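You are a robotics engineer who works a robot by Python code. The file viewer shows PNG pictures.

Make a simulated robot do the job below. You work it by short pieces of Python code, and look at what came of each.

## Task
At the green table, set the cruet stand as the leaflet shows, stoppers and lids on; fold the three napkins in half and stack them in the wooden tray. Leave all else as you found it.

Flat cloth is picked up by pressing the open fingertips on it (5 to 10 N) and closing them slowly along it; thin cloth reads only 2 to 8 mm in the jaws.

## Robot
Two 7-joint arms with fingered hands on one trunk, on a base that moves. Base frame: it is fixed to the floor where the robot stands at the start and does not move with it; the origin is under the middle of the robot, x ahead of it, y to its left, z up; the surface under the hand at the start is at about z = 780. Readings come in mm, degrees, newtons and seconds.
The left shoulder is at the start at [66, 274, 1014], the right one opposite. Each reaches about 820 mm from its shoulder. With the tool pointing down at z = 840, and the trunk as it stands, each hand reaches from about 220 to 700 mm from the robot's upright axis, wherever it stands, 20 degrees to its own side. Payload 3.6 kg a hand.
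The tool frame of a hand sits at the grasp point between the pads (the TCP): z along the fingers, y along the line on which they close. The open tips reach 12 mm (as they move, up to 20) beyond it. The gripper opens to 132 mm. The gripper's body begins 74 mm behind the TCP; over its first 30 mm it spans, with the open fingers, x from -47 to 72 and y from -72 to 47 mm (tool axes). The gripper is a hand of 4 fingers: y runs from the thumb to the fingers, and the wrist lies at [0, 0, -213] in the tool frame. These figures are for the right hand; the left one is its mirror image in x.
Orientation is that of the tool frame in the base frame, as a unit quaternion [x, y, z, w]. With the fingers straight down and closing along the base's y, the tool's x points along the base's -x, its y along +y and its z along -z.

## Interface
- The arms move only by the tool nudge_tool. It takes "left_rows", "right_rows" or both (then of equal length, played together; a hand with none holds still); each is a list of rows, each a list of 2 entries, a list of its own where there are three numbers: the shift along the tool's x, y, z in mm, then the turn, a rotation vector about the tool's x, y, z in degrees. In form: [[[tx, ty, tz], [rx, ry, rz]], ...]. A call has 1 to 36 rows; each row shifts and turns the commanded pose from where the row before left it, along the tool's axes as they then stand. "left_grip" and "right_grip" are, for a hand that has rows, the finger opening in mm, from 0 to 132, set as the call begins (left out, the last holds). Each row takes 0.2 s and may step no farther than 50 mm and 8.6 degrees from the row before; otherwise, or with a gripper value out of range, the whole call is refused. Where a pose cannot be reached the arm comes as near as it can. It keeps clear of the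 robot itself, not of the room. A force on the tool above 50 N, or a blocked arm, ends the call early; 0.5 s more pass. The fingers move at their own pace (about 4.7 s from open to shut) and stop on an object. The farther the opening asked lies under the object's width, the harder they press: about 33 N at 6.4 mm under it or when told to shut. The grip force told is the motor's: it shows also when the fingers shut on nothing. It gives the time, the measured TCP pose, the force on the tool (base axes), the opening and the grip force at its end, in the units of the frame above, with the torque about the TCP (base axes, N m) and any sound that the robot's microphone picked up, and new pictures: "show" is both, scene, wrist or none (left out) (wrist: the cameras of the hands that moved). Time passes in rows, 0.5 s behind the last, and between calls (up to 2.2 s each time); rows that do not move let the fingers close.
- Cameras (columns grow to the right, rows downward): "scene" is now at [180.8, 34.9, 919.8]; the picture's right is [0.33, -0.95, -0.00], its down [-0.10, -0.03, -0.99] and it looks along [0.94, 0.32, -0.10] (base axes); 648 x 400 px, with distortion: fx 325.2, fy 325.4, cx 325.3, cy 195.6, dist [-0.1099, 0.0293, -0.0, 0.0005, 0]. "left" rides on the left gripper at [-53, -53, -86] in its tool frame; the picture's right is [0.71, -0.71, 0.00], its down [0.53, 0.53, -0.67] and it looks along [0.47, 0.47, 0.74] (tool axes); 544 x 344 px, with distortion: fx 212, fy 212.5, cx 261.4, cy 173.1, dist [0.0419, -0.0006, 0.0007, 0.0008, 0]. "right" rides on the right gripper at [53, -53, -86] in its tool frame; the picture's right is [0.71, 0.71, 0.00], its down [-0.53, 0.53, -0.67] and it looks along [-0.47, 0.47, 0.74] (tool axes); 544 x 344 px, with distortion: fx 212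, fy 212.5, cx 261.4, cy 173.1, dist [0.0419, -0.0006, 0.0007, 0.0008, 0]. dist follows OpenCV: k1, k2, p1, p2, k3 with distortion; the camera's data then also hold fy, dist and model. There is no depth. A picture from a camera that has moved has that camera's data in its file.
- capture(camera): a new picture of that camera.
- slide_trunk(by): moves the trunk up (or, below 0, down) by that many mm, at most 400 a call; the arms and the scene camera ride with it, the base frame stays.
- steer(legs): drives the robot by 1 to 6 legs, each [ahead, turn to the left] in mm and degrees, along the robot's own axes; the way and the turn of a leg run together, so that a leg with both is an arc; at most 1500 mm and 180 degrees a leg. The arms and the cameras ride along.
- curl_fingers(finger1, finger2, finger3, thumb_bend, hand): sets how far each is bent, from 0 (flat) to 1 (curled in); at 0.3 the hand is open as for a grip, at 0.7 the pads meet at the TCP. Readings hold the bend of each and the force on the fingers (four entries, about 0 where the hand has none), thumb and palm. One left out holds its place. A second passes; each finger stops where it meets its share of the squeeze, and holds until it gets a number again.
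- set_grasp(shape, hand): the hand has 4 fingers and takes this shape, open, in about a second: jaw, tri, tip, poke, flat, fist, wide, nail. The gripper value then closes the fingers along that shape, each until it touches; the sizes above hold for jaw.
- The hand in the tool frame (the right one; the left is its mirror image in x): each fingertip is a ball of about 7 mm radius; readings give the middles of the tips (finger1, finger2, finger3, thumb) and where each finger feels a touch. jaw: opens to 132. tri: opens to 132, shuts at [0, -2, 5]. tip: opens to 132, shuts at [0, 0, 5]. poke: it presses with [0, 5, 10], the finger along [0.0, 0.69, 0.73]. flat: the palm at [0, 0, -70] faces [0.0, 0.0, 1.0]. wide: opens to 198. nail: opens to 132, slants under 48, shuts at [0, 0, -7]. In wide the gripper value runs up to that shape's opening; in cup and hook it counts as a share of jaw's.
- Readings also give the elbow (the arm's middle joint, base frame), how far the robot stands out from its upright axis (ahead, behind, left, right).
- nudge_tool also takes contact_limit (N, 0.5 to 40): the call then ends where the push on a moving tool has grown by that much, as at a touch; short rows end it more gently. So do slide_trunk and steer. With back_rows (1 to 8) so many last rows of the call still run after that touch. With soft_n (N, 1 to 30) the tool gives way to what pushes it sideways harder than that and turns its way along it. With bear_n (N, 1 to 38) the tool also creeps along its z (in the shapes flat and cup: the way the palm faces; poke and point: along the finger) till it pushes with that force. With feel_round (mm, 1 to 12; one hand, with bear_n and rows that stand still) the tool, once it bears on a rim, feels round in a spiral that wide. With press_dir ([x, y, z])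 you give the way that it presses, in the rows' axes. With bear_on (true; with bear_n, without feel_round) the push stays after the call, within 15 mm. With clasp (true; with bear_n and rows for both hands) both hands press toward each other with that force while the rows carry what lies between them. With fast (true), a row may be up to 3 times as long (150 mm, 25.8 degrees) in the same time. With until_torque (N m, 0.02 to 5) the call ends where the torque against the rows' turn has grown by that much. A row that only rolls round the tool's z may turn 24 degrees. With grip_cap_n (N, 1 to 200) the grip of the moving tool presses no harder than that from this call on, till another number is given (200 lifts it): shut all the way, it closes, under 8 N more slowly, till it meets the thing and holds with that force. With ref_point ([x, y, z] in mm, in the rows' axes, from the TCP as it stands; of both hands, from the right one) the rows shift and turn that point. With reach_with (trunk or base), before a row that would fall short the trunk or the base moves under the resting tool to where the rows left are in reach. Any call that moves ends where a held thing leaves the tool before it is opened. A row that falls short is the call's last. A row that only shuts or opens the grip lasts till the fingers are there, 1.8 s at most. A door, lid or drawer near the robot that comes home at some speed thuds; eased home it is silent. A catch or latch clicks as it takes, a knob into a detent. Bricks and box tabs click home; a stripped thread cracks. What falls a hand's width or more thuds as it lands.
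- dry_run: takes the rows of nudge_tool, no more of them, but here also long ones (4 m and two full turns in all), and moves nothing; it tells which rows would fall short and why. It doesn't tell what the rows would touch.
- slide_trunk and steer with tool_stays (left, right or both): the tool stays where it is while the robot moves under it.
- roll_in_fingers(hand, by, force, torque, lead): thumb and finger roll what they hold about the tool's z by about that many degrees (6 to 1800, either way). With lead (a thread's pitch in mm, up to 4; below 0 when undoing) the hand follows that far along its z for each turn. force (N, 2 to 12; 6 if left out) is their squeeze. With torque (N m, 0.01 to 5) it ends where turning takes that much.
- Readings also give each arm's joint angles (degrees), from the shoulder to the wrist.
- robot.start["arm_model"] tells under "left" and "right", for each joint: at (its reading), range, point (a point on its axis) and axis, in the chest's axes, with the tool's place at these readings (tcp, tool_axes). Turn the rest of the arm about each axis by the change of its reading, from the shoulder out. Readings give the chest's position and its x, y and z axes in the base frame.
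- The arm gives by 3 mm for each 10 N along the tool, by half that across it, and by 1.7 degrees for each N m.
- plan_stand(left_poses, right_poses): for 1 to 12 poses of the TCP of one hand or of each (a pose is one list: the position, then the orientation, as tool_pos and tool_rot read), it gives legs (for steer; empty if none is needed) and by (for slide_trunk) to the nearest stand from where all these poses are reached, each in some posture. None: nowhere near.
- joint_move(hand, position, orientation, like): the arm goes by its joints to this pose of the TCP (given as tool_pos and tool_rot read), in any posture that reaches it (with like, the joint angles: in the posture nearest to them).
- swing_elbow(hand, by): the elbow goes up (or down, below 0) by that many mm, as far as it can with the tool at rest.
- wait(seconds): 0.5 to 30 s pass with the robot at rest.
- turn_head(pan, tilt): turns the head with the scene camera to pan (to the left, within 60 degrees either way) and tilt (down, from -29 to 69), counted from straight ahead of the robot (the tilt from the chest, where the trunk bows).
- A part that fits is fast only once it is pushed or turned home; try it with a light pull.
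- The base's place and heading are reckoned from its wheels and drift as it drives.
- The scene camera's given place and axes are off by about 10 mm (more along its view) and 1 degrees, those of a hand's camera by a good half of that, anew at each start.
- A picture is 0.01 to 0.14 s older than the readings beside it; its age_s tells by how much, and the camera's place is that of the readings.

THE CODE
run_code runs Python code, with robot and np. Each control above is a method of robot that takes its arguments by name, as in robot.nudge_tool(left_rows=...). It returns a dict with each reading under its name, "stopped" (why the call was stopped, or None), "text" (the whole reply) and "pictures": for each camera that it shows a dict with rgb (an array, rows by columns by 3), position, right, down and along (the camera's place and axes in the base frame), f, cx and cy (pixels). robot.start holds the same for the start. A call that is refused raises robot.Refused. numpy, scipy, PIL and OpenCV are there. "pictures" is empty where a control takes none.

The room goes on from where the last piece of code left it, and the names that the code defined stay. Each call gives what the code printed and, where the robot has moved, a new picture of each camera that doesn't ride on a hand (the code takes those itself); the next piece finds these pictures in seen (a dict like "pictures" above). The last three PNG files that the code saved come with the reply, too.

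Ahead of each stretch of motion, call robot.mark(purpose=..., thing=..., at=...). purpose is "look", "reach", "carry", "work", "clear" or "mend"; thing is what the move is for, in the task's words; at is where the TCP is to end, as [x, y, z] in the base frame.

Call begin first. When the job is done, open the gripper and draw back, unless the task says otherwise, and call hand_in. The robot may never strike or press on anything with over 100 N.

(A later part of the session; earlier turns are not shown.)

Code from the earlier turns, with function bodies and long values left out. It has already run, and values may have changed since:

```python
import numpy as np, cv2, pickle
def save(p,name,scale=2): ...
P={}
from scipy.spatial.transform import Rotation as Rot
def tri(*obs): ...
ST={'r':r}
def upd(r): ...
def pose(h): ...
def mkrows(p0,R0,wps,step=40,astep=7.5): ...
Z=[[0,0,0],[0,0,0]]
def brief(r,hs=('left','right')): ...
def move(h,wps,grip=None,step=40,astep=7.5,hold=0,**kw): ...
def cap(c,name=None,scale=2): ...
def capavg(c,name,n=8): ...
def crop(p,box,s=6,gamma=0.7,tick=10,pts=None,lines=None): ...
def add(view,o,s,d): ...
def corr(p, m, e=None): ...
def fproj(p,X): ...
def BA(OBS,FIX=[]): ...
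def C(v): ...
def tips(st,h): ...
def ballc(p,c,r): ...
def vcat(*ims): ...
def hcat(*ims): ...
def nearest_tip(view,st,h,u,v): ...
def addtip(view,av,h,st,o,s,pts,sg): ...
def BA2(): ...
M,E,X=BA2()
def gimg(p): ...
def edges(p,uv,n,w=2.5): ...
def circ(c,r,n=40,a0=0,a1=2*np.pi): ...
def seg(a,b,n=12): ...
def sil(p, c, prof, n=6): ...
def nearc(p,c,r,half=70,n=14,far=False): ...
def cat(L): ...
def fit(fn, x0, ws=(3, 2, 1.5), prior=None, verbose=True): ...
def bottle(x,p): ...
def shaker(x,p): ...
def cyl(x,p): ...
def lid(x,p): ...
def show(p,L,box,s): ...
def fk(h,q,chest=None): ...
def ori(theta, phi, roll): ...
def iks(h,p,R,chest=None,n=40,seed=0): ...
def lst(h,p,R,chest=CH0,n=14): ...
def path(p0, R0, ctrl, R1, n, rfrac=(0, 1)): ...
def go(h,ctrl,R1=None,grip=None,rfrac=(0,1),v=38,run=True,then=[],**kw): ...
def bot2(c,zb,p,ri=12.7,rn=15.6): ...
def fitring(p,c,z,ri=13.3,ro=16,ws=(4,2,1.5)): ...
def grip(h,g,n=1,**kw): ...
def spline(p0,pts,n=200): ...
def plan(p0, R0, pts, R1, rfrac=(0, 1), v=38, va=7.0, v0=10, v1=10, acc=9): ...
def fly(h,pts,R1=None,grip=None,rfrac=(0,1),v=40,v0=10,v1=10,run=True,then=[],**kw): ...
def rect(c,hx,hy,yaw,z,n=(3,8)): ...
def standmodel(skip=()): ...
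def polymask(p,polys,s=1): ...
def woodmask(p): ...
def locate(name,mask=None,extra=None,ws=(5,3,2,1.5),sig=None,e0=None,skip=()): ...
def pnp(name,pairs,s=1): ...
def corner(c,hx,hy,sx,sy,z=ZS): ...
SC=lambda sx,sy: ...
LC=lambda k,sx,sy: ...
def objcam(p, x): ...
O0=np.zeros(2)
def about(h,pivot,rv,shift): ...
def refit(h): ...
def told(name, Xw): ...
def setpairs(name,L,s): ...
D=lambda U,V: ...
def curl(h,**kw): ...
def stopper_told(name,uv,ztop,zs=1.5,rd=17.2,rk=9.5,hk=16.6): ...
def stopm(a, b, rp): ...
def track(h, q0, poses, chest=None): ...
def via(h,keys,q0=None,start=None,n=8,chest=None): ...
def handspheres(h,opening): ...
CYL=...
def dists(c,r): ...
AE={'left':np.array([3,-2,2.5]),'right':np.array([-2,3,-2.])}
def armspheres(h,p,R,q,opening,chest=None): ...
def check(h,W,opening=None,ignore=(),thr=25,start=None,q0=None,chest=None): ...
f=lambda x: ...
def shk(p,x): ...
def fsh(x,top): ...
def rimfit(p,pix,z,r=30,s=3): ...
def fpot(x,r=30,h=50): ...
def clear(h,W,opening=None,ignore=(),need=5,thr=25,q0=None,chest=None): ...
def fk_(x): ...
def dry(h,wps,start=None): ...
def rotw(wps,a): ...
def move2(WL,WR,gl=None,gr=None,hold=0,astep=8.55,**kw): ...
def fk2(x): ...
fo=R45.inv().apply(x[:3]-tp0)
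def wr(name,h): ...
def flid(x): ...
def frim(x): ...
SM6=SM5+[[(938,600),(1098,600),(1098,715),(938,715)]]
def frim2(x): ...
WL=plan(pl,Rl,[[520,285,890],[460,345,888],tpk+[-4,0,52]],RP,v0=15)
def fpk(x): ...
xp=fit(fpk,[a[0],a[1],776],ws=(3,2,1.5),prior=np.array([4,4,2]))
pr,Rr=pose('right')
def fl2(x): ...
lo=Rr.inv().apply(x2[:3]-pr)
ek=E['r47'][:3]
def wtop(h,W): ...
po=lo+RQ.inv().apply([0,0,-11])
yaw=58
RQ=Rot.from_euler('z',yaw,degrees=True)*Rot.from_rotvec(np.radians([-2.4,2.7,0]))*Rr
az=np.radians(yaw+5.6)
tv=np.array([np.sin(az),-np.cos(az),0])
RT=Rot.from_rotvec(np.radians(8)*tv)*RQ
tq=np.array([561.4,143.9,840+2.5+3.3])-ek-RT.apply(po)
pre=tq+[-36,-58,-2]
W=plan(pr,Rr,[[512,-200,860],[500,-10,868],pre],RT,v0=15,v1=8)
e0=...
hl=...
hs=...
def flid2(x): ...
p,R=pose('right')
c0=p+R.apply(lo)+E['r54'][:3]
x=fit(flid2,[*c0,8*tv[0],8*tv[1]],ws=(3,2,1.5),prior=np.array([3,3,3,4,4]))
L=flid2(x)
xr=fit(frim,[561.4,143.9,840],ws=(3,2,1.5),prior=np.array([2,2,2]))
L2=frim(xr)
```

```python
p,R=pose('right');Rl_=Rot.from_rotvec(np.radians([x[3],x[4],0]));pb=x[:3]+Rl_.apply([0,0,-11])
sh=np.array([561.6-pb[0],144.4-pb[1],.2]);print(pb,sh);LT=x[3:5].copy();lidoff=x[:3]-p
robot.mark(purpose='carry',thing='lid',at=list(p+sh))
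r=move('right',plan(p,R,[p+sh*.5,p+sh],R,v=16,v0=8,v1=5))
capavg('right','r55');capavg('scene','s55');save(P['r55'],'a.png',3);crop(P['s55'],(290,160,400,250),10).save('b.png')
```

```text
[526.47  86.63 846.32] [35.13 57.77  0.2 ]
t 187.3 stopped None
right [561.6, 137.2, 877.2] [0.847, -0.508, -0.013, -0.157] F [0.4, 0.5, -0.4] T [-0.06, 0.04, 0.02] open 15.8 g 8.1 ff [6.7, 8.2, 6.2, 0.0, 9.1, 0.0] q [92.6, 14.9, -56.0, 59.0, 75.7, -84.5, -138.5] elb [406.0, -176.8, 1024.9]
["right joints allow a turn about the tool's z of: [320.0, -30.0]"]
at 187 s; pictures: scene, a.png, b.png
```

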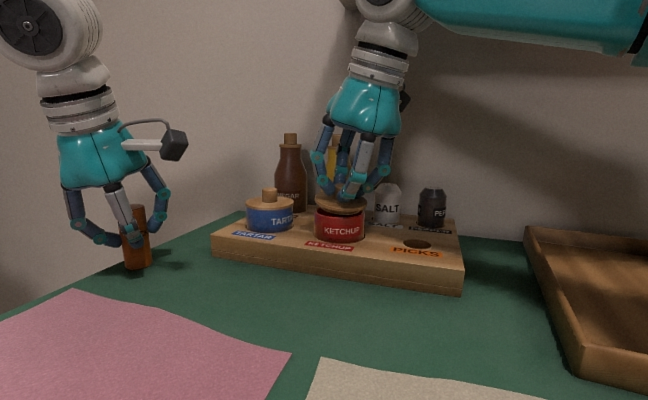

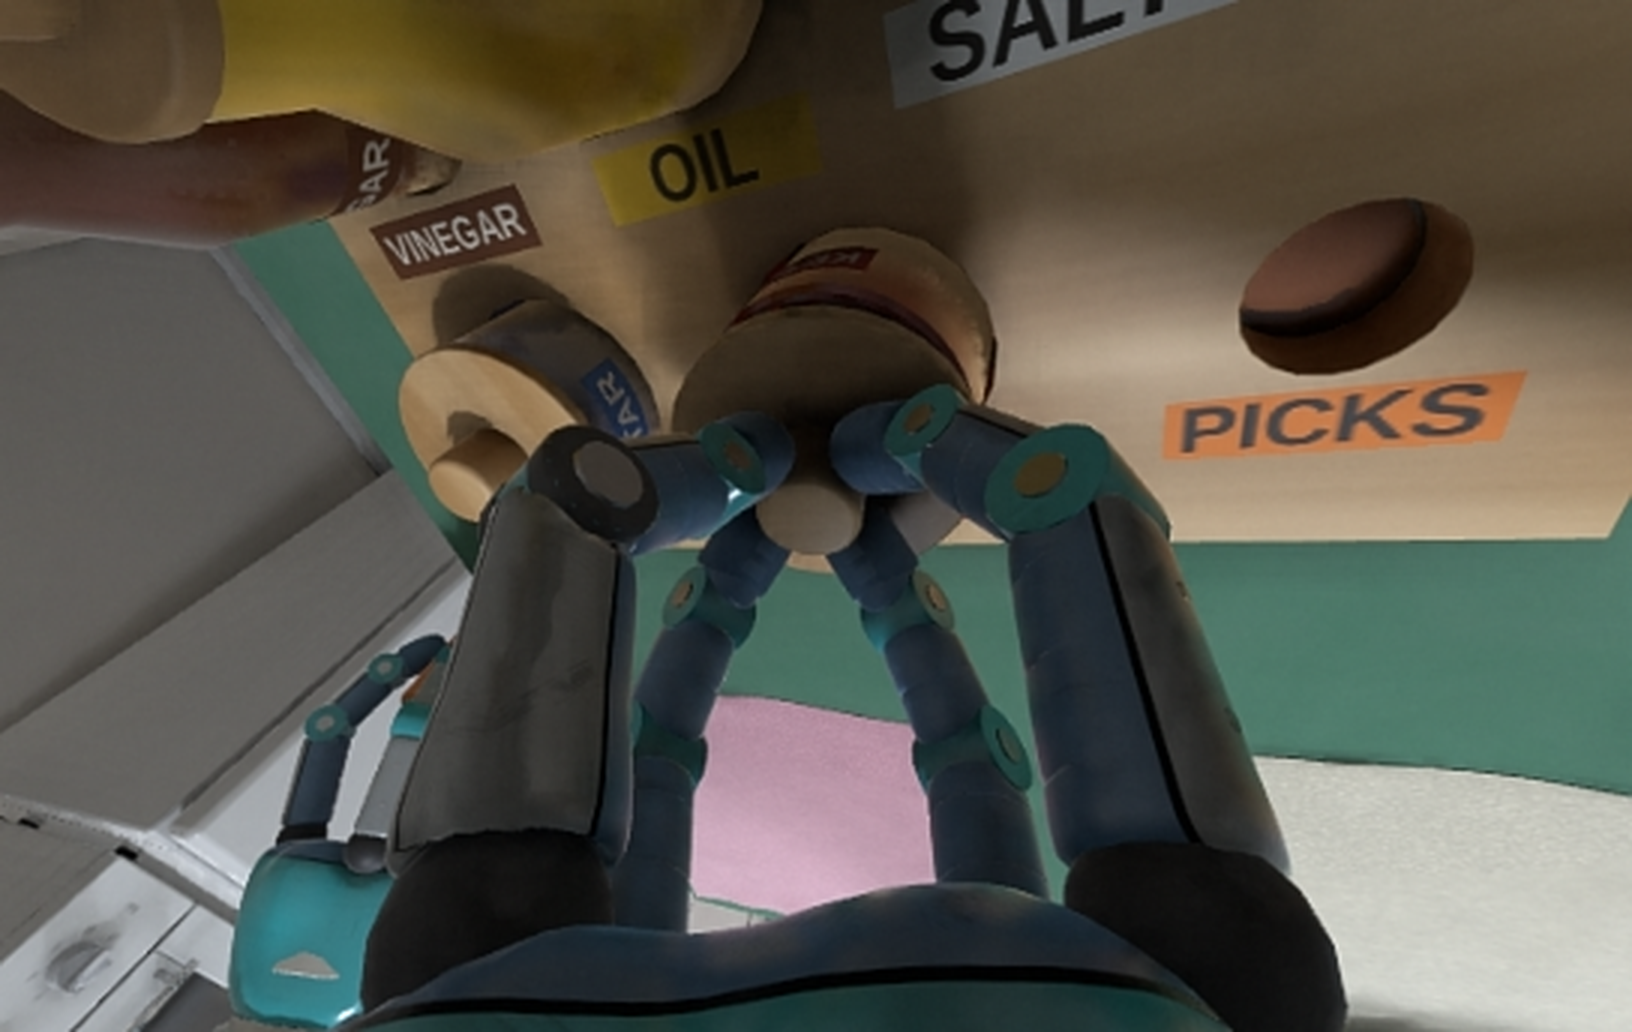

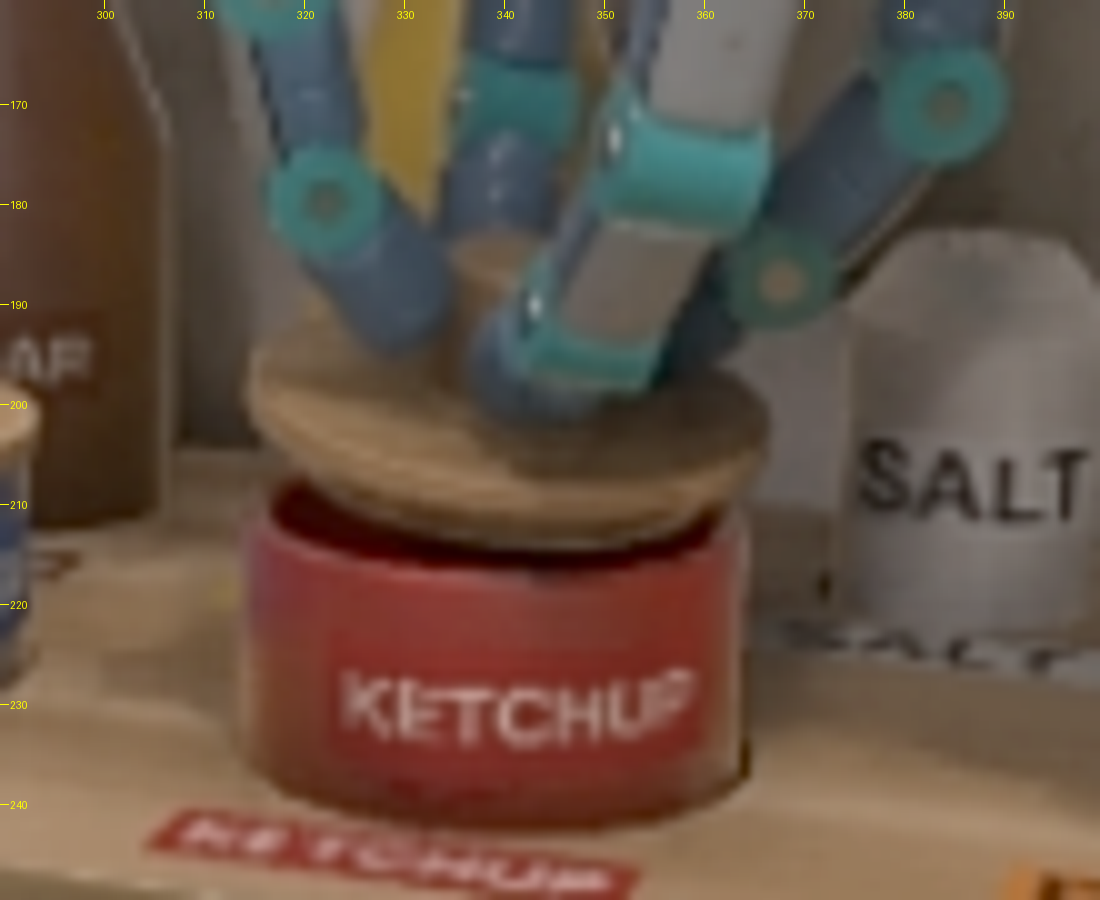

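```python
p,R=pose('right');piv=p+R.apply(po)
Wd=[about('right',piv,[-LT[0]*s,-LT[1]*s,0],[0,0,-8*s]) for s in(.33,.67,1)]
pe,Re=Wd[-1]
robot.mark(purpose='work',thing='lid',at=list(pe-[0,0,5]))
r=move('right',Wd+[(pe-[0,0,9],Re,2.3)],contact_limit=5)
print(p[2]-r['right_tool_pos'][2])
r=upd(robot.nudge_tool(right_rows=[Z]*4,bear_n=12,press_dir=[float(v) for v in Re.inv().apply([0,0,-1])]));brief(r,['right'])
capavg('scene','s56',6);crop(P['s56'],(230,160,400,250),8).save('a.png')
```

```text
t 189.4 stopped stopped in row 7 (right hand): the force on the tool changed by as much as was asked; the commanded pose now lies on the row's line, as far along as the tool got
right [563.8, 140.7, 865.7] [0.854, -0.512, -0.007, -0.085] F [0.2, -0.1, 1.8] T [-0.01, 0.14, 0.03] open 15.4 g 8.6 ff [7.1, 8.6, 6.8, 0.1, 8.5, 0.0] q [97.4, 6.9, -57.4, 41.5, 77.5, -89.1, -146.2] elb [386.9, -131.0, 1039.1]
["right joints allow a turn about the tool's z of: [320.0, -20.0]", "stopped in row 7 (right hand): the force on the tool changed by as much as was asked; the commanded pose now lies on the row's line, as far along as the tool got"]
11.5
t 190.7 stopped None
right [563.9, 140.8, 864.4] [0.855, -0.512, -0.006, -0.088] F [-0.2, -0.8, 11.7] T [-0.03, 0.1, 0.02] open 15.8 g 7.8 ff [8.4, 12.9, 6.9, 0.0, 9.7, 0.1] q [97.2, 6.9, -57.4, 41.6, 77.3, -88.9, -146.2] elb [388.0, -131.1, 1037.2]
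["right joints allow a turn about the tool's z of: [320.0, -20.0]"]
at 191 s; pictures: scene, a.png
```

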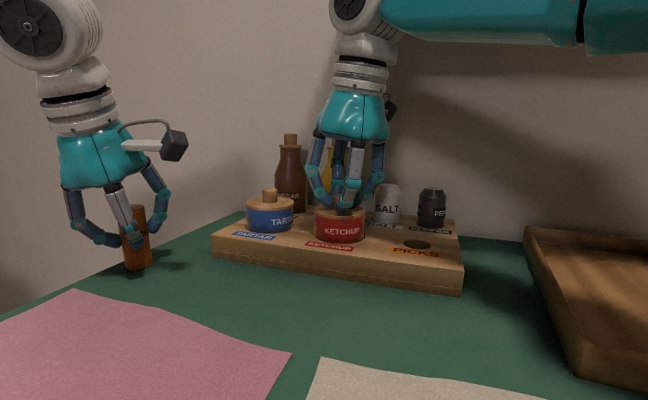

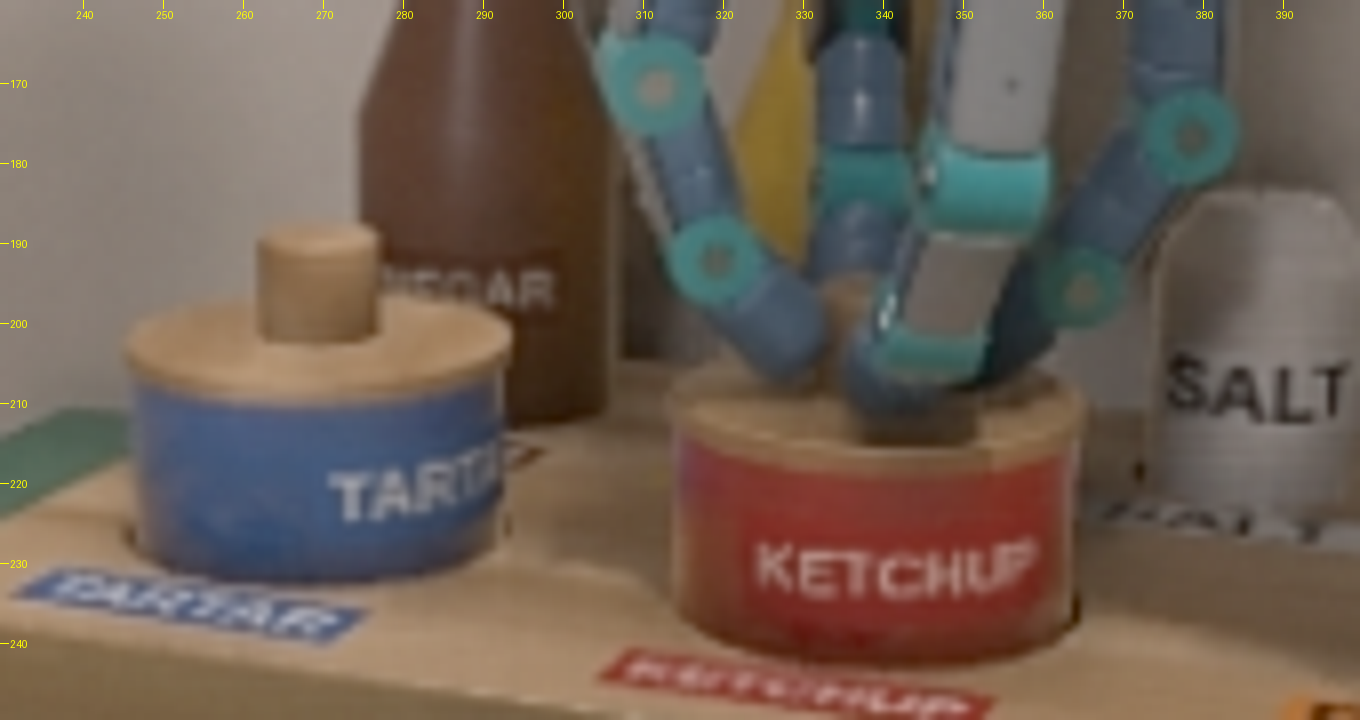

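```python
CYL['l2']=(561.6,144.4,32,844);CYL['l2k']=(561.6,144.4,9.5,861);CYL.pop('pik',None)
pr,Rr=pose('right');pl,Rl=pose('left')
AE['right']=np.array([-1.5,2.5,-3.5]);AE['left']=np.array([3.3,-1,3.5])
ft=Rr.apply([[-1,0,0],[0,-1,0]]);fw=ft.sum(0)[:2];fw/=np.linalg.norm(fw);print('gap azimuth',np.degrees(np.arctan2(fw[1],fw[0])))
b=-np.r_[fw,0];tv=np.array([fw[1],-fw[0],0]);tilt=lambda a:Rot.from_rotvec(np.radians(a)*tv)*Rr
p1=pr+[0,0,1.5]
W1=[(p1+[0,0,2],tilt(1)),(p1+[0,0,4],tilt(2)),(p1+[0,0,6],tilt(4)),(p1+[0,0,7],tilt(5)),(p1+[0,0,8],tilt(6))]
W2=[(p1+[0,0,10]+b*8,tilt(8)),(p1+[0,0,11]+b*22,tilt(10)),(p1+[0,0,11]+b*42,tilt(11)),(p1+[0,0,11]+b*68,tilt(11))]
assert wtop('right',W1+W2)<1114
clear('right',W1[-1:]+W2,54,ignore=('shelf',),need=1.5,thr=15)
RN=ori(15,80,-45)
WR=plan(W2[-1][0],W2[-1][1],[[480,0,880],[400,-120,905]],RN,v0=28)
assert wtop('right',W2[-1:]+WR)<1114
fo=Rl.inv().apply(xp-np.array(P['l53']['state']['left_tool_pos']))
RI=ori(20,-35,45);ti=np.array([557.5,50,813.5])-RI.apply(fo);print(ti)
WL=plan(pl,Rl,[pl+[0,-2,22],[448,290,865],[462,150,866],[505,66,864],ti],RI,v0=5,v1=6)
clear('left',WL,26,need=6);print(wtop('left',WL),len(WL),len(WR))
check('left',[(ti,RI),(ti-[0,0,29],RI)],44)
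```

```text
gap azimuth 73.32847013661863
[(544, 107, np.float64(1108.3)), (543, 103, np.float64(1109.7)), (541, 96, np.float64(1110.1)), (540, 93, np.float64(1110.2)), (539, 90, np.float64(1110.2)), (534, 75, np.float64(1109.9)), (528, 55, np.float64(1108.2)), (522, 32, np.float64(1106.5)), (514, 7, np.float64(1106.8))]
5 rows; ikerr 0.0 q [  84.   27.  -53.   80.   76.  -85. -133.] {'l2': (7.3, 'finger', 0), 'ket': (11.3, 'finger', 0), 'l2k': (13.2, 'finger', 2)}
[(514, 7, np.float64(1106.8)), (498, -11, np.float64(1108.4)), (477, -36, np.float64(1111.0)), (457, -63, np.float64(1114.1)), (438, -90, np.float64(1118.8)), (420, -118, np.float64(1125.8)), (406, -141, np.float64(1132.6)), (395, -159, np.float64(1138.3)), (388, -171, np.float64(1142.3))]
Traceback (most recent call last):
  File "code123", line 13, in <module>
    assert wtop('right',W2[-1:]+WR)<1114
           ^^^^^^^^^^^^^^^^^^^^^^^^^^^^^
AssertionError
at 191 s; pictures: none, as the robot has not moved
```

```python
WR=plan(W2[-1][0],W2[-1][1],[[480,0,876],[440,-60,880],[395,-120,900]],RN,v0=28)
assert wtop('right',W2[-1:]+WR)<1114
fo=Rl.inv().apply(xp-np.array(P['l53']['state']['left_tool_pos']))
RI=ori(20,-35,45);ti=np.array([557.5,50,813.5])-RI.apply(fo);print(ti)
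WL=plan(pl,Rl,[pl+[0,-2,22],[448,290,865],[462,150,866],[505,66,864],ti],RI,v0=5,v1=6)
clear('left',WL,26,need=6);assert wtop('left',WL)<1113
check('left',[(ti,RI),(ti-[0,0,29],RI)],44)
robot.mark(purpose='clear',thing='lid',at=list(W2[-1][0]))
r=move('right',[(pr+[0,0,4.5],Rr,5)])
pr2,Rr2=pose('right');print(pr2-pr)
r=move('right',W1,grip=54)
assert r['right_opening']>48
robot.mark(purpose='carry',thing='picks',at=list(ti))
r=move2(WL,W2+WR)
capavg('left','l57');capavg('scene','s57');save(P['l57'],'a.png',3);crop(P['s57'],(230,150,470,290),6).save('b.png')
```

```text
[(514, 7, np.float64(1106.8)), (497, -11, np.float64(1107.5)), (477, -36, np.float64(1108.7)), (457, -63, np.float64(1110.0)), (438, -92, np.float64(1112.4)), (420, -121, np.float64(1116.5)), (404, -143, np.float64(1123.4)), (392, -160, np.float64(1131.3)), (383, -171, np.float64(1137.4))]
[556.24  51.29 859.46]
14 rows; ikerr 0.0 q [  92.   23.  -67.   74. -101.   77. -111.] {'shelf': (13.0, 'wrist', 12)}
[(373, 343, np.float64(1075.3)), (372, 344, np.float64(1085.8)), (373, 337, np.float64(1099.5)), (376, 318, np.float64(1107.6)), (379, 291, np.float64(1112.2)), (383, 258, np.float64(1112.7)), (387, 226, np.float64(1112.9)), (391, 194, np.float64(1113.0)), (399, 162, np.float64(1112.8)), (414, 132, np.float64(1111.9)), (435, 106, np.float64(1110.2)), (462, 94, np.float64(1107.6)), (485, 91, np.float64(1104.6)), (501, 92, np.float64(1102.4))]
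2 rows; ikerr 0.0 q [  90.   23.  -68.   74. -104.   75. -110.] {'stand': (5.8, 'finger', 1), 'l2': (6.2, 'finger', 1), 'ket': (8.7, 'finger', 1), 'shelf': (14.6, 'wrist', 0), 'l2k': (24.5, 'finger', 1)}
t 191.4 stopped None
right [564.1, 140.7, 864.8] [0.854, -0.512, -0.006, -0.087] F [1.8, 0.2, 4.1] T [0.05, 0.09, 0.02] open 15.9 g 7.7 ff [7.2, 9.3, 6.7, 0.0, 9.5, 0.0] q [97.2, 7.0, -57.3, 41.8, 77.3, -89.1, -146.0] elb [388.0, -131.0, 1038.1]
["right joints allow a turn about the tool's z of: [320.0, -20.0]"]
[ 0.2 -0.1  0.4]
t 192.9 stopped None
right [563.4, 140.6, 872.4] [0.849, -0.51, -0.022, -0.136] F [0.7, -0.2, -0.1] T [0.03, 0.09, 0.03] open 54.4 g 0.0 ff [0.1, 0.0, 0.1, 0.1, 0.0, 0.0] q [93.7, 12.0, -55.4, 52.5, 76.7, -86.0, -141.8] elb [400.0, -161.0, 1028.1]
["right joints allow a turn about the tool's z of: [320.0, -30.0]"]
t 196.2 stopped None
left [555.8, 51.3, 859.5] [0.632, 0.755, 0.014, 0.173] F [0.5, -0.6, -0.7] T [0.05, 0.07, 0.0] open 26.6 g 8.1 ff [7.5, 7.5, 7.5, 0.1, 4.9, 0.1] q [92.5, 23.5, -66.3, 74.6, -101.2, 77.5, -110.0] elb [323.9, 324.9, 1034.1]
right [395.4, -120.6, 899.3] [0.88, -0.458, -0.038, -0.124] F [0.9, -0.2, -0.5] T [0.04, 0.12, 0.05] open 54.4 g 0.2 ff [0.1, 0.1, 0.0, 0.0, 0.0, 0.0] q [69.6, 61.2, -39.4, 130.3, 95.4, -94.4, -123.2] elb [367.8, -445.9, 1008.9]
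["left joints allow a turn about the tool's z of: [60.0, -310.0]", "right joints allow a turn about the tool's z of: [290.0, -50.0]"]
at 196 s; pictures: scene, a.png, b.png
```

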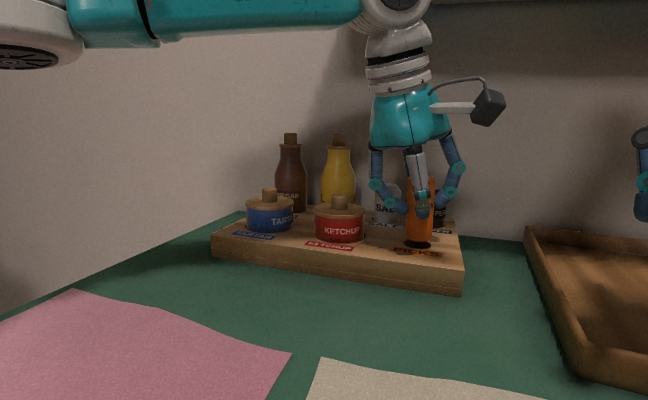

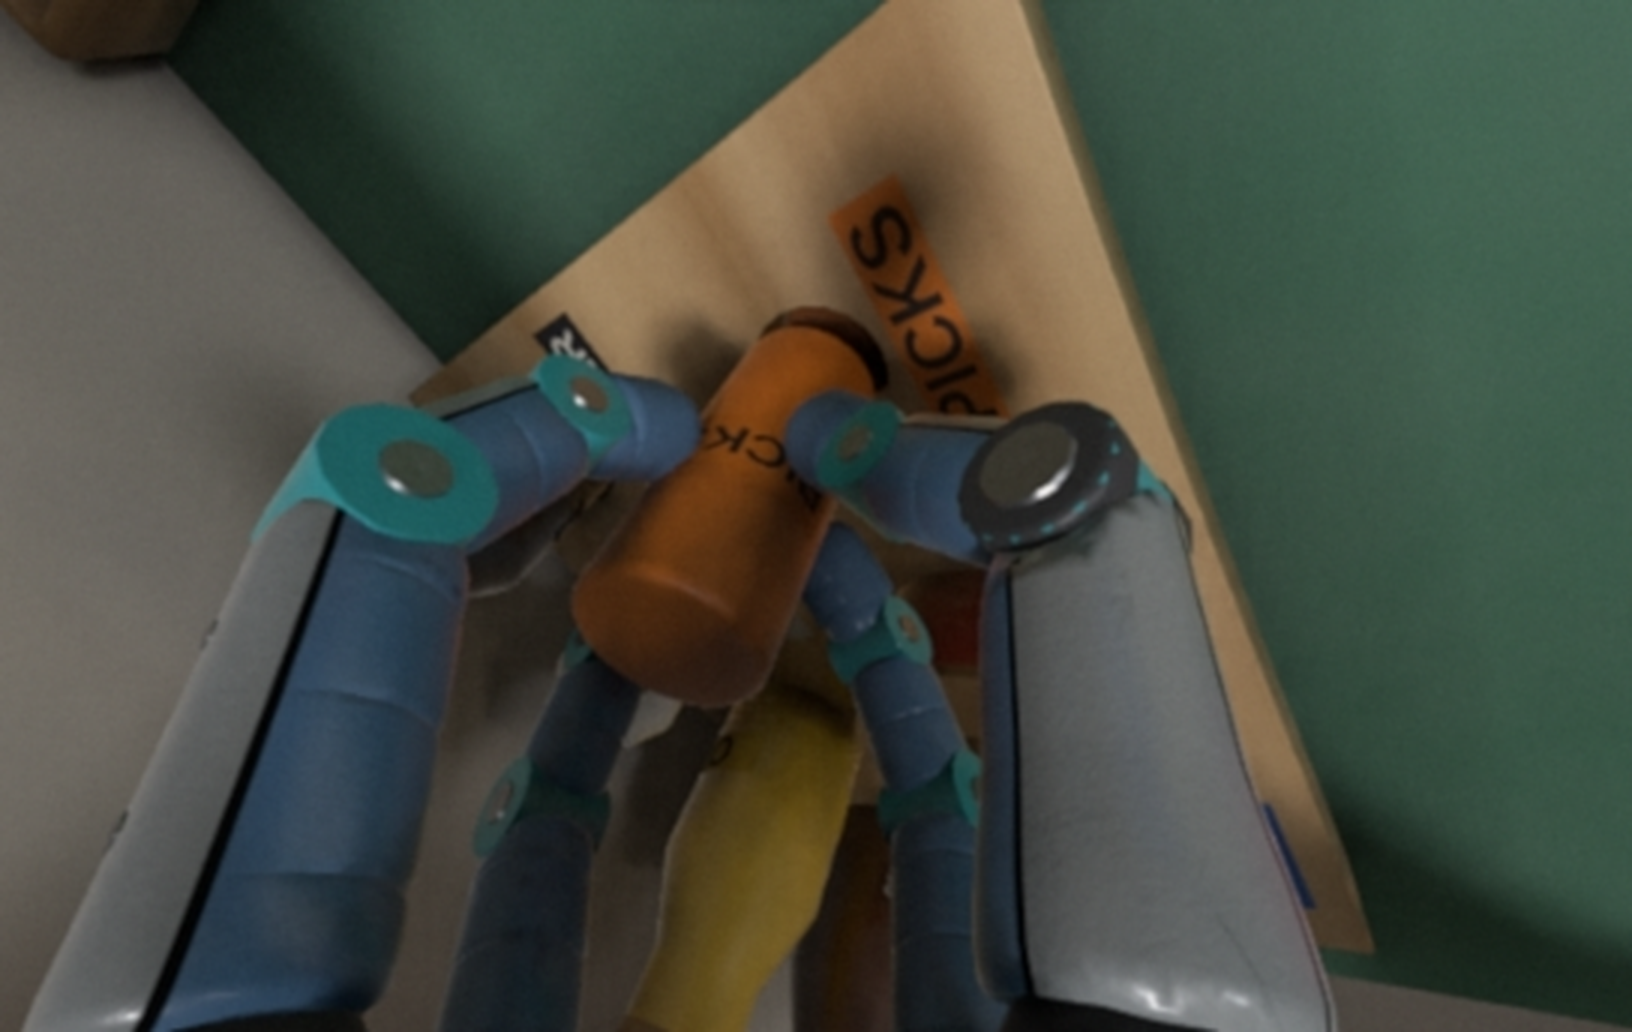

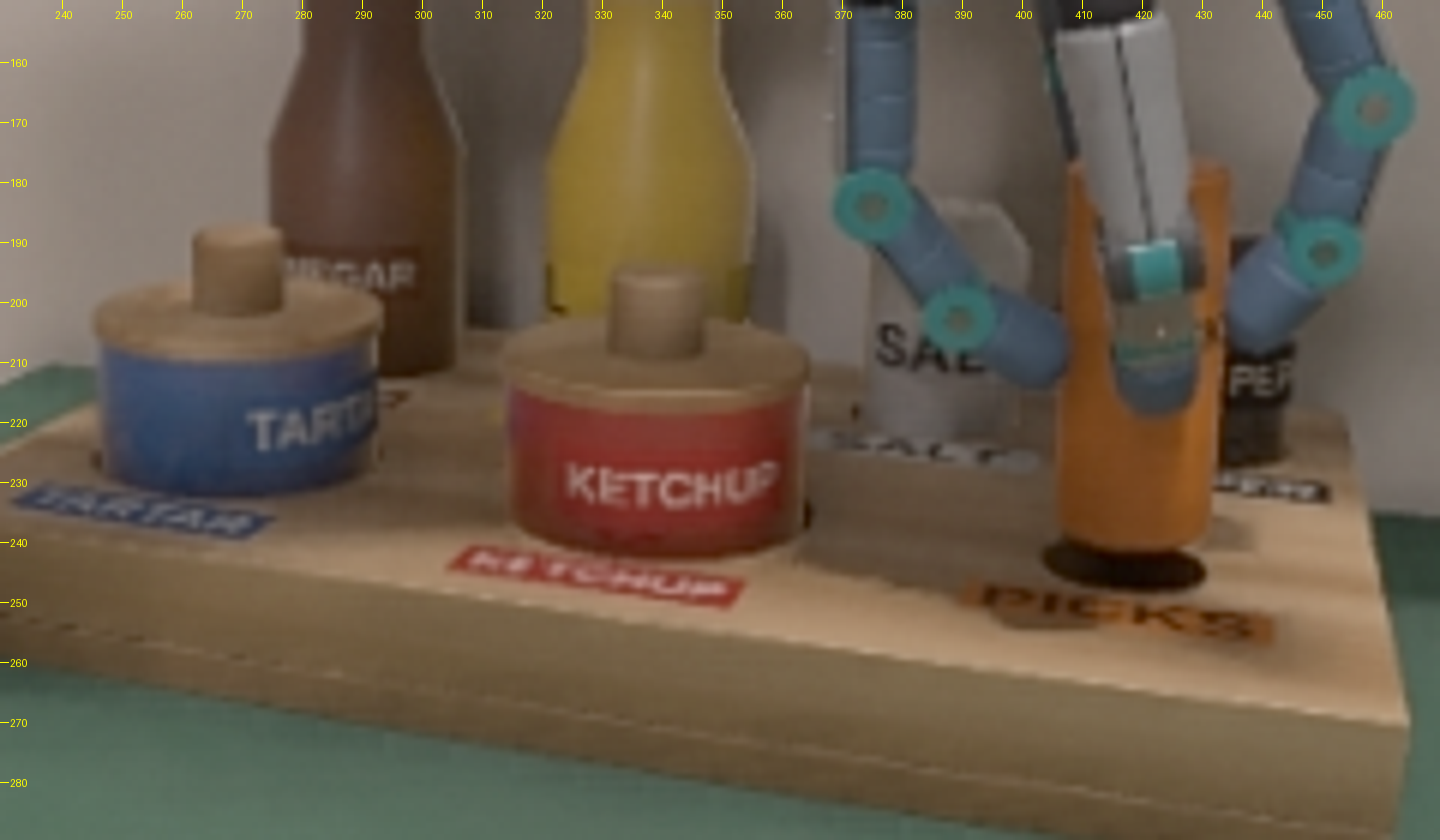

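```python
e0=setpairs('l57',[(LC('I',1,-1),(829,215)),(LC('I',-1,-1),(895,175)),(LC('P',1,-1),(533,335)),(LC('P',-1,-1),(566,312)),(SC(1,-1),(408,394)),(SC(-1,1),(1374,951))],3)
hl=locate('l57',polymask(P['l57'],[[(420,400),(540,355),(700,380),(765,330),(830,335),(880,400),(1100,400),(1200,520),(1330,1000),(1330,1032),(20,1032),(310,410)]],3),e0=e0,ws=(3,2,1.5));hl.pop('mask')
hs=locate('s57',polymask(P['s57'],SM6+[[(1100,480),(1390,480),(1300,725),(1210,725),(1200,660),(1100,660)]],3),e0=E['s53'],ws=(2,1.5),sig=np.array([2,2,.7,.15,.15,.3]),skip=('hV',));hs.pop('mask')
def fpi(x):
    a,b=objcam(hl,x),objcam(hs,x)
    return [(a,*cat([nearc(a,[0,0,0],14,65,24),nearc(a,[0,0,72],14,90,24,far=True)]+sil(a,O0,[(52,14,68,14)],6))),(b,*cat(sil(b,O0,[(3,14,25,14),(60,14,70,14)],8)+[nearc(b,[0,0,0],14,60,16)]))]
x=fit(fpi,[561,48,817.5,0,0],ws=(4,3,2,1.5),prior=np.array([4,4,4,3,3]));L=fpi(x)
hcat(show(L[0][0],[L[0][1]],(180,90,310,245),5),show(L[1][0],[L[1][1]],(390,165,450,255),8)).save('a.png')
show(hl,[hl['model_pts']],(120,0,480,330),3).save('b.png')
```

```text
pnp [ 2.25 -1.22  4.53  0.15 -0.26  0.19] [ 0.42  0.18 -0.66 -0.46  1.05 -0.04 -0.21  0.26 -0.66  0.18 -0.02  0.14]
fit [ 2.03  0.14  5.21 -0.21 -0.06 -0.03] n 101 med 0.16
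fit [ 0.75  1.4  -0.72 -0.03 -0.03 -0.04] n 207 med 0.2
fit [559.6   48.27 818.64  -1.17  -1.74] n 111 med 0.3
at 196 s; pictures: a.png, b.png
```

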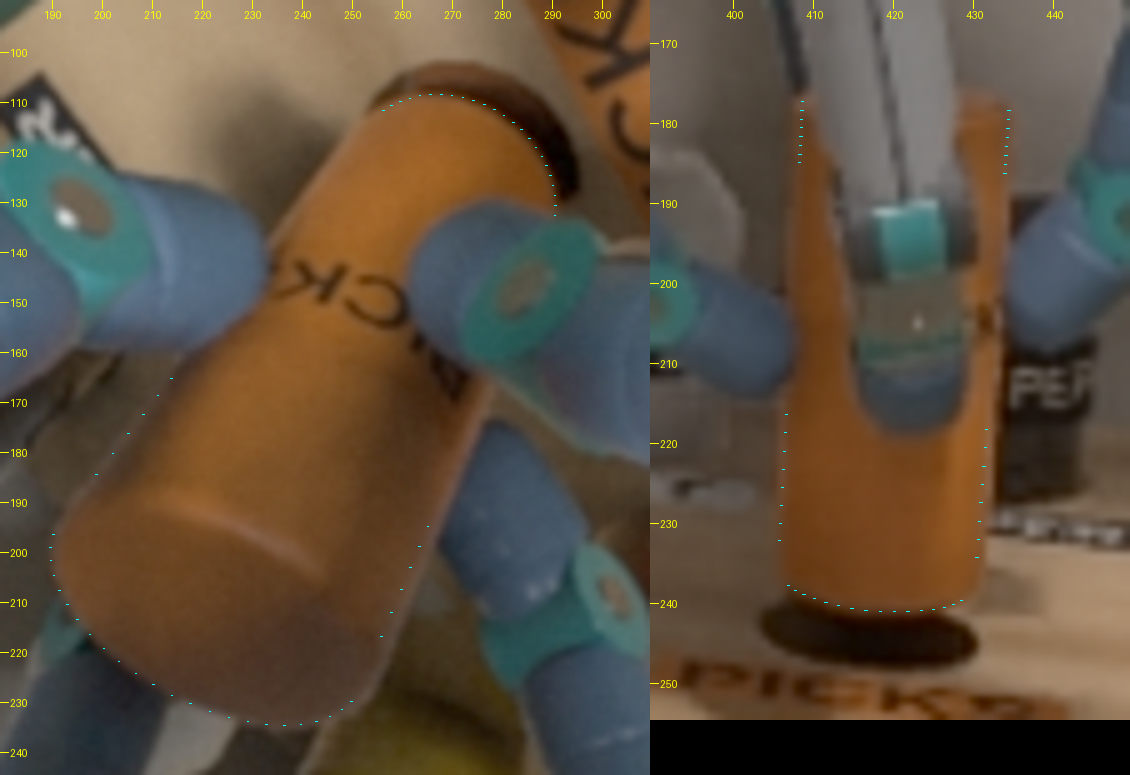

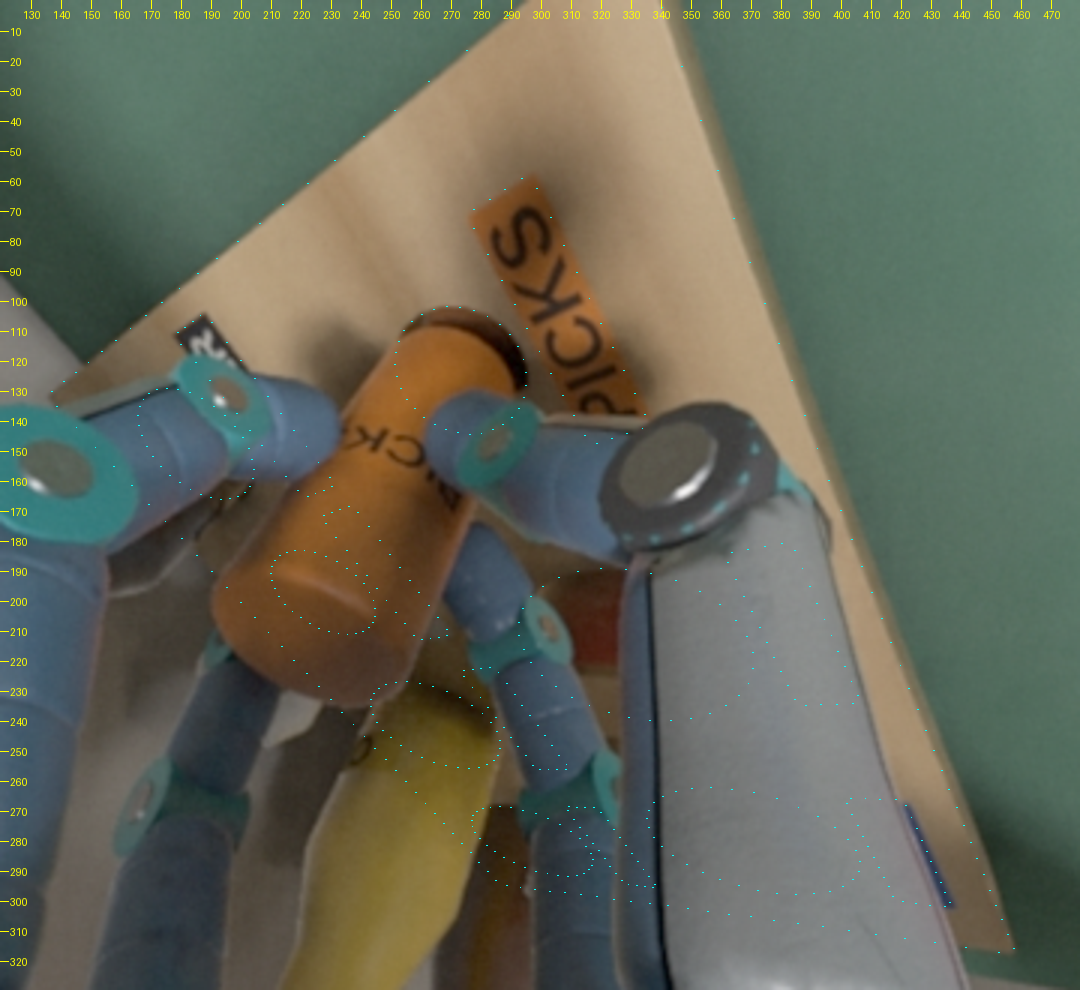

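```python
p,R=pose('left');piv=p+R.apply(fo)
p1,R1=about('left',piv,[1.0,1.5,0],[1.2,.6,-5])
robot.mark(purpose='carry',thing='picks',at=list(p1-[0,0,24]))
r=move('left',[(p1,R1,6),(p1-[0,0,29],R1,4.5)],contact_limit=4)
print(p1[2]+5-r['left_tool_pos'][2])
capavg('scene','s58',4);crop(P['s58'],(290,150,470,290),7).save('a.png')
```

```text
t 198.4 stopped stopped in row 8 (left hand): the force on the tool changed by as much as was asked; the commanded pose now lies on the row's line, as far along as the tool got
left [558.3, 50.5, 831.8] [0.633, 0.757, 0.014, 0.158] F [0.8, 0.1, -0.3] T [-0.03, 0.09, -0.01] open 26.8 g 8.6 ff [7.8, 7.9, 7.3, 0.1, 5.4, 0.0] q [91.1, 21.4, -68.0, 71.5, -101.8, 76.5, -111.3] elb [325.2, 317.0, 1022.2]
["left joints allow a turn about the tool's z of: [60.0, -310.0]", "stopped in row 8 (left hand): the force on the tool changed by as much as was asked; the commanded pose now lies on the row's line, as far along as the tool got"]
27.73256682828753
at 198 s; pictures: scene, a.png
```

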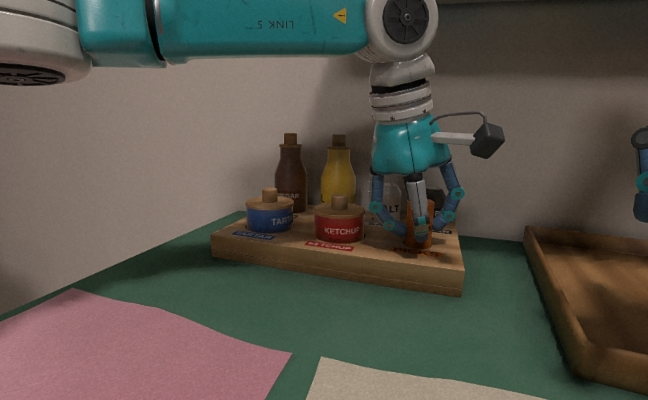

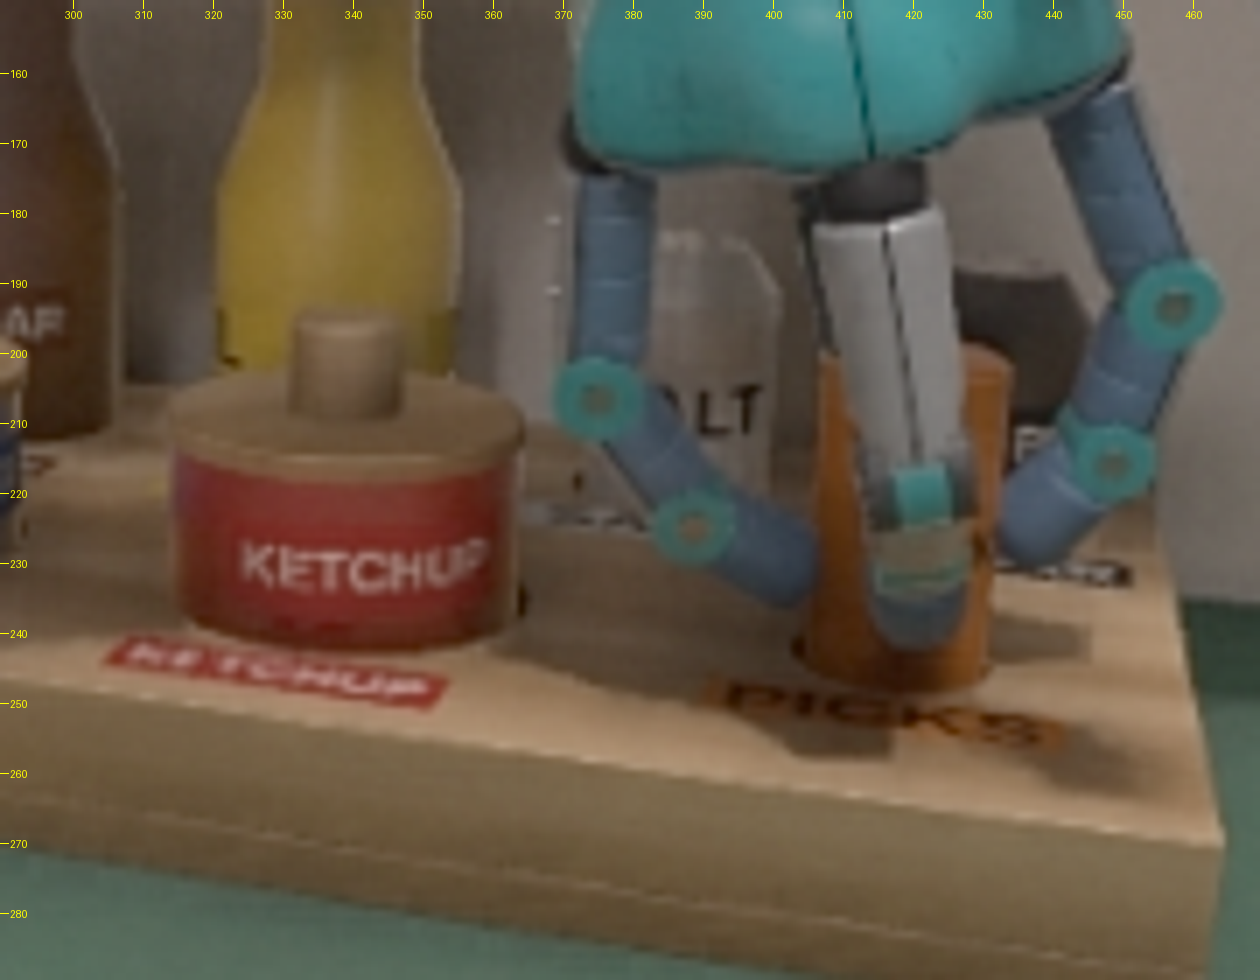

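```python
CYL['pik']=(561,49,14,863)
def chest_at(bx,by,hd,t):
    pit=np.interp(t,[0,30,100,180,300,410],[7.11,5.71,3.0,1.2,.2,.2]);Q=Rot.from_euler('z',hd,degrees=True)
    return np.array([bx,by,0])+Q.apply([pit*3.67-2.9,0,988.4+t]),Q*Rot.from_euler('y',pit,degrees=True)
def emu(stand):
    cp,cR=chest_at(*stand);p0=np.array(ST['r']['chest position']);R0=Rot.from_matrix(np.array(ST['r']['chest axes']).T)
    return lambda p,R:(p0+(R0*cR.inv()).apply(np.array(p,float)-cp),R0*cR.inv()*R)
def hR(h,az,fwd,side,roll=None):
    roll=(45 if h=='left' else -45) if roll is None else roll
    return Rot.from_euler('z',az,degrees=True)*Rot.from_euler('x',side,degrees=True)*ori(fwd,0,roll)
def uw(az):a=np.radians(az);return np.array([np.cos(a),np.sin(a),0]),np.array([-np.sin(a),np.cos(a),0])
import re
def dry2(KL,KR,stand=None,full=False):
    f=(lambda p,R:(p,R)) if stand is None else emu(stand);a={}
    for h,K in(('left',KL),('right',KR)):
        p,R=pose(h);a[h+'_rows']=mkrows(p,R,[f(*k[:2]) for k in K],4000,179.9)
    t=robot.dry_run(**a)['text']
    ls=[l for l in t.split('\n') if 'fingertips' not in l]
    return ' || '.join(l if full else re.sub(r'(degrees);.*',r'\1',l)[:170] for l in ls)
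NAP={'pink':(250,251.5),'white':(249,-19.5),'blue':(249,-289.5)}
def pickK(n,fl=15,fr=15):
    c=np.array([*NAP[n],790]);u,w=uw(90)
    return [(c+u*114+[0,0,z],hR('left',90,fl,0)) for z in(40,0,145)],[(c-u*100+[0,0,z],hR('right',90,fr,0)) for z in(40,0,145)]
for n,hds in(('pink',(10,20,30,40)),('white',(-15,0)),('blue',(-15,-30,-45))):
  for bx,t in((0,30),(0,150),(0,280),(-100,30),(-100,130)):
    for hd in hds:print(n,(bx,hd,t),dry2(*pickK(n),(bx,-9,hd,t)))
```

```text
pink (0, 10, 30) every row is in reach
pink (0, 20, 30) every row is in reach
pink (0, 30, 30) every row is in reach
pink (0, 40, 30) every row is in reach
pink (0, 10, 150) every row is in reach
pink (0, 20, 150) every row is in reach
pink (0, 30, 150) every row is in reach
pink (0, 40, 150) every row is in reach
pink (0, 10, 280) every row is in reach
pink (0, 20, 280) every row is in reach
pink (0, 30, 280) every row is in reach
pink (0, 40, 280) every row is in reach
pink (-100, 10, 30) every row is in reach
pink (-100, 20, 30) every row is in reach
pink (-100, 30, 30) every row is in reach
pink (-100, 40, 30) every row is in reach
pink (-100, 10, 130) every row is in reach
pink (-100, 20, 130) every row is in reach
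pink (-100, 30, 130) every row is in reach
pink (-100, 40, 130) every row is in reach
white (0, -15, 30) left hand would fall short: row 2 (row 2: the arm would meet the robot's body; short by 10.0 mm and 0.0 degrees
white (0, 0, 30) right hand would fall short: row 1, 2, 3 (row 1: joint 4, 6 at its end (1 is at the shoulder); short by 38.0 mm and 5.0 degrees
white (0, -15, 150) every row is in reach
white (0, 0, 150) every row is in reach
white (0, -15, 280) every row is in reach
white (0, 0, 280) every row is in reach
white (-100, -15, 30) every row is in reach
white (-100, 0, 30) every row is in reach
white (-100, -15, 130) every row is in reach
white (-100, 0, 130) every row is in reach
blue (0, -15, 30) left hand would fall short: row 1, 2, 3 (row 1: the arm would meet the robot's body; short by 36.0 mm and 19.0 degrees || right hand would fall short: row 1, 2, 3 (row 1: joint 7 at its end (1 is at the shoulder); short by 23.0 mm and 5.0 degrees
blue (0, -30, 30) right hand would fall short: row 1, 2, 3 (row 1: joint 7 at its end (1 is at the shoulder); short by 21.0 mm and 13.0 degrees
blue (0, -45, 30) right hand would fall short: row 1, 2, 3 (row 1: joint 7 at its end (1 is at the shoulder); short by 46.0 mm and 23.0 degrees
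blue (0, -15, 150) left hand would fall short: row 1, 2, 3 (row 1: the arm would meet the robot's body; short by 51.0 mm and 24.0 degrees || right hand would fall short: row 1, 2, 3 (row 1: joint 7 at its end (1 is at the shoulder); short by 62.0 mm and 9.0 degrees
blue (0, -30, 150) right hand would fall short: row 1, 2, 3 (row 1: joint 7 at its end (1 is at the shoulder); short by 73.0 mm and 17.0 degrees
blue (0, -45, 150) right hand would fall short: row 1, 2, 3 (row 1: joint 7 at its end (1 is at the shoulder); short by 98.0 mm and 27.0 degrees
blue (0, -15, 280) left hand would fall short: row 1, 2, 3 (row 1: the arm would meet the robot's body; short by 116.0 mm and 42.0 degrees || right hand would fall short: row 1, 2, 3 (row 1: joint 7 at its end (1 is at the shoulder); short by 77.0 mm and 7.0 degrees
blue (0, -30, 280) right hand would fall short: row 1, 2, 3 (row 1: joint 7 at its end (1 is at the shoulder); short by 124.0 mm and 18.0 degrees
blue (0, -45, 280) right hand would fall short: row 1, 2, 3 (row 1: joint 7 at its end (1 is at the shoulder); short by 159.0 mm and 28.0 degrees
blue (-100, -15, 30) right hand would fall short: row 1, 2, 3 (row 1: joint 7 at its end (1 is at the shoulder); short by 35.0 mm and 9.0 degrees
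blue (-100, -30, 30) right hand would fall short: row 1, 2, 3 (row 1: joint 7 at its end (1 is at the shoulder); short by 48.0 mm and 17.0 degrees
blue (-100, -45, 30) right hand would fall short: row 1, 2, 3 (row 1: joint 7 at its end (1 is at the shoulder); short by 90.0 mm and 27.0 degrees
blue (-100, -15, 130) right hand would fall short: row 1, 2, 3 (row 1: joint 7 at its end (1 is at the shoulder); short by 71.0 mm and 12.0 degrees
blue (-100, -30, 130) right hand would fall short: row 1, 2, 3 (row 1: joint 7 at its end (1 is at the shoulder); short by 89.0 mm and 19.0 degrees
blue (-100, -45, 130) right hand would fall short: row 1, 2, 3 (row 1: joint 7 at its end (1 is at the shoulder); short by 126.0 mm and 29.0 degrees
at 198 s; pictures: scene
```

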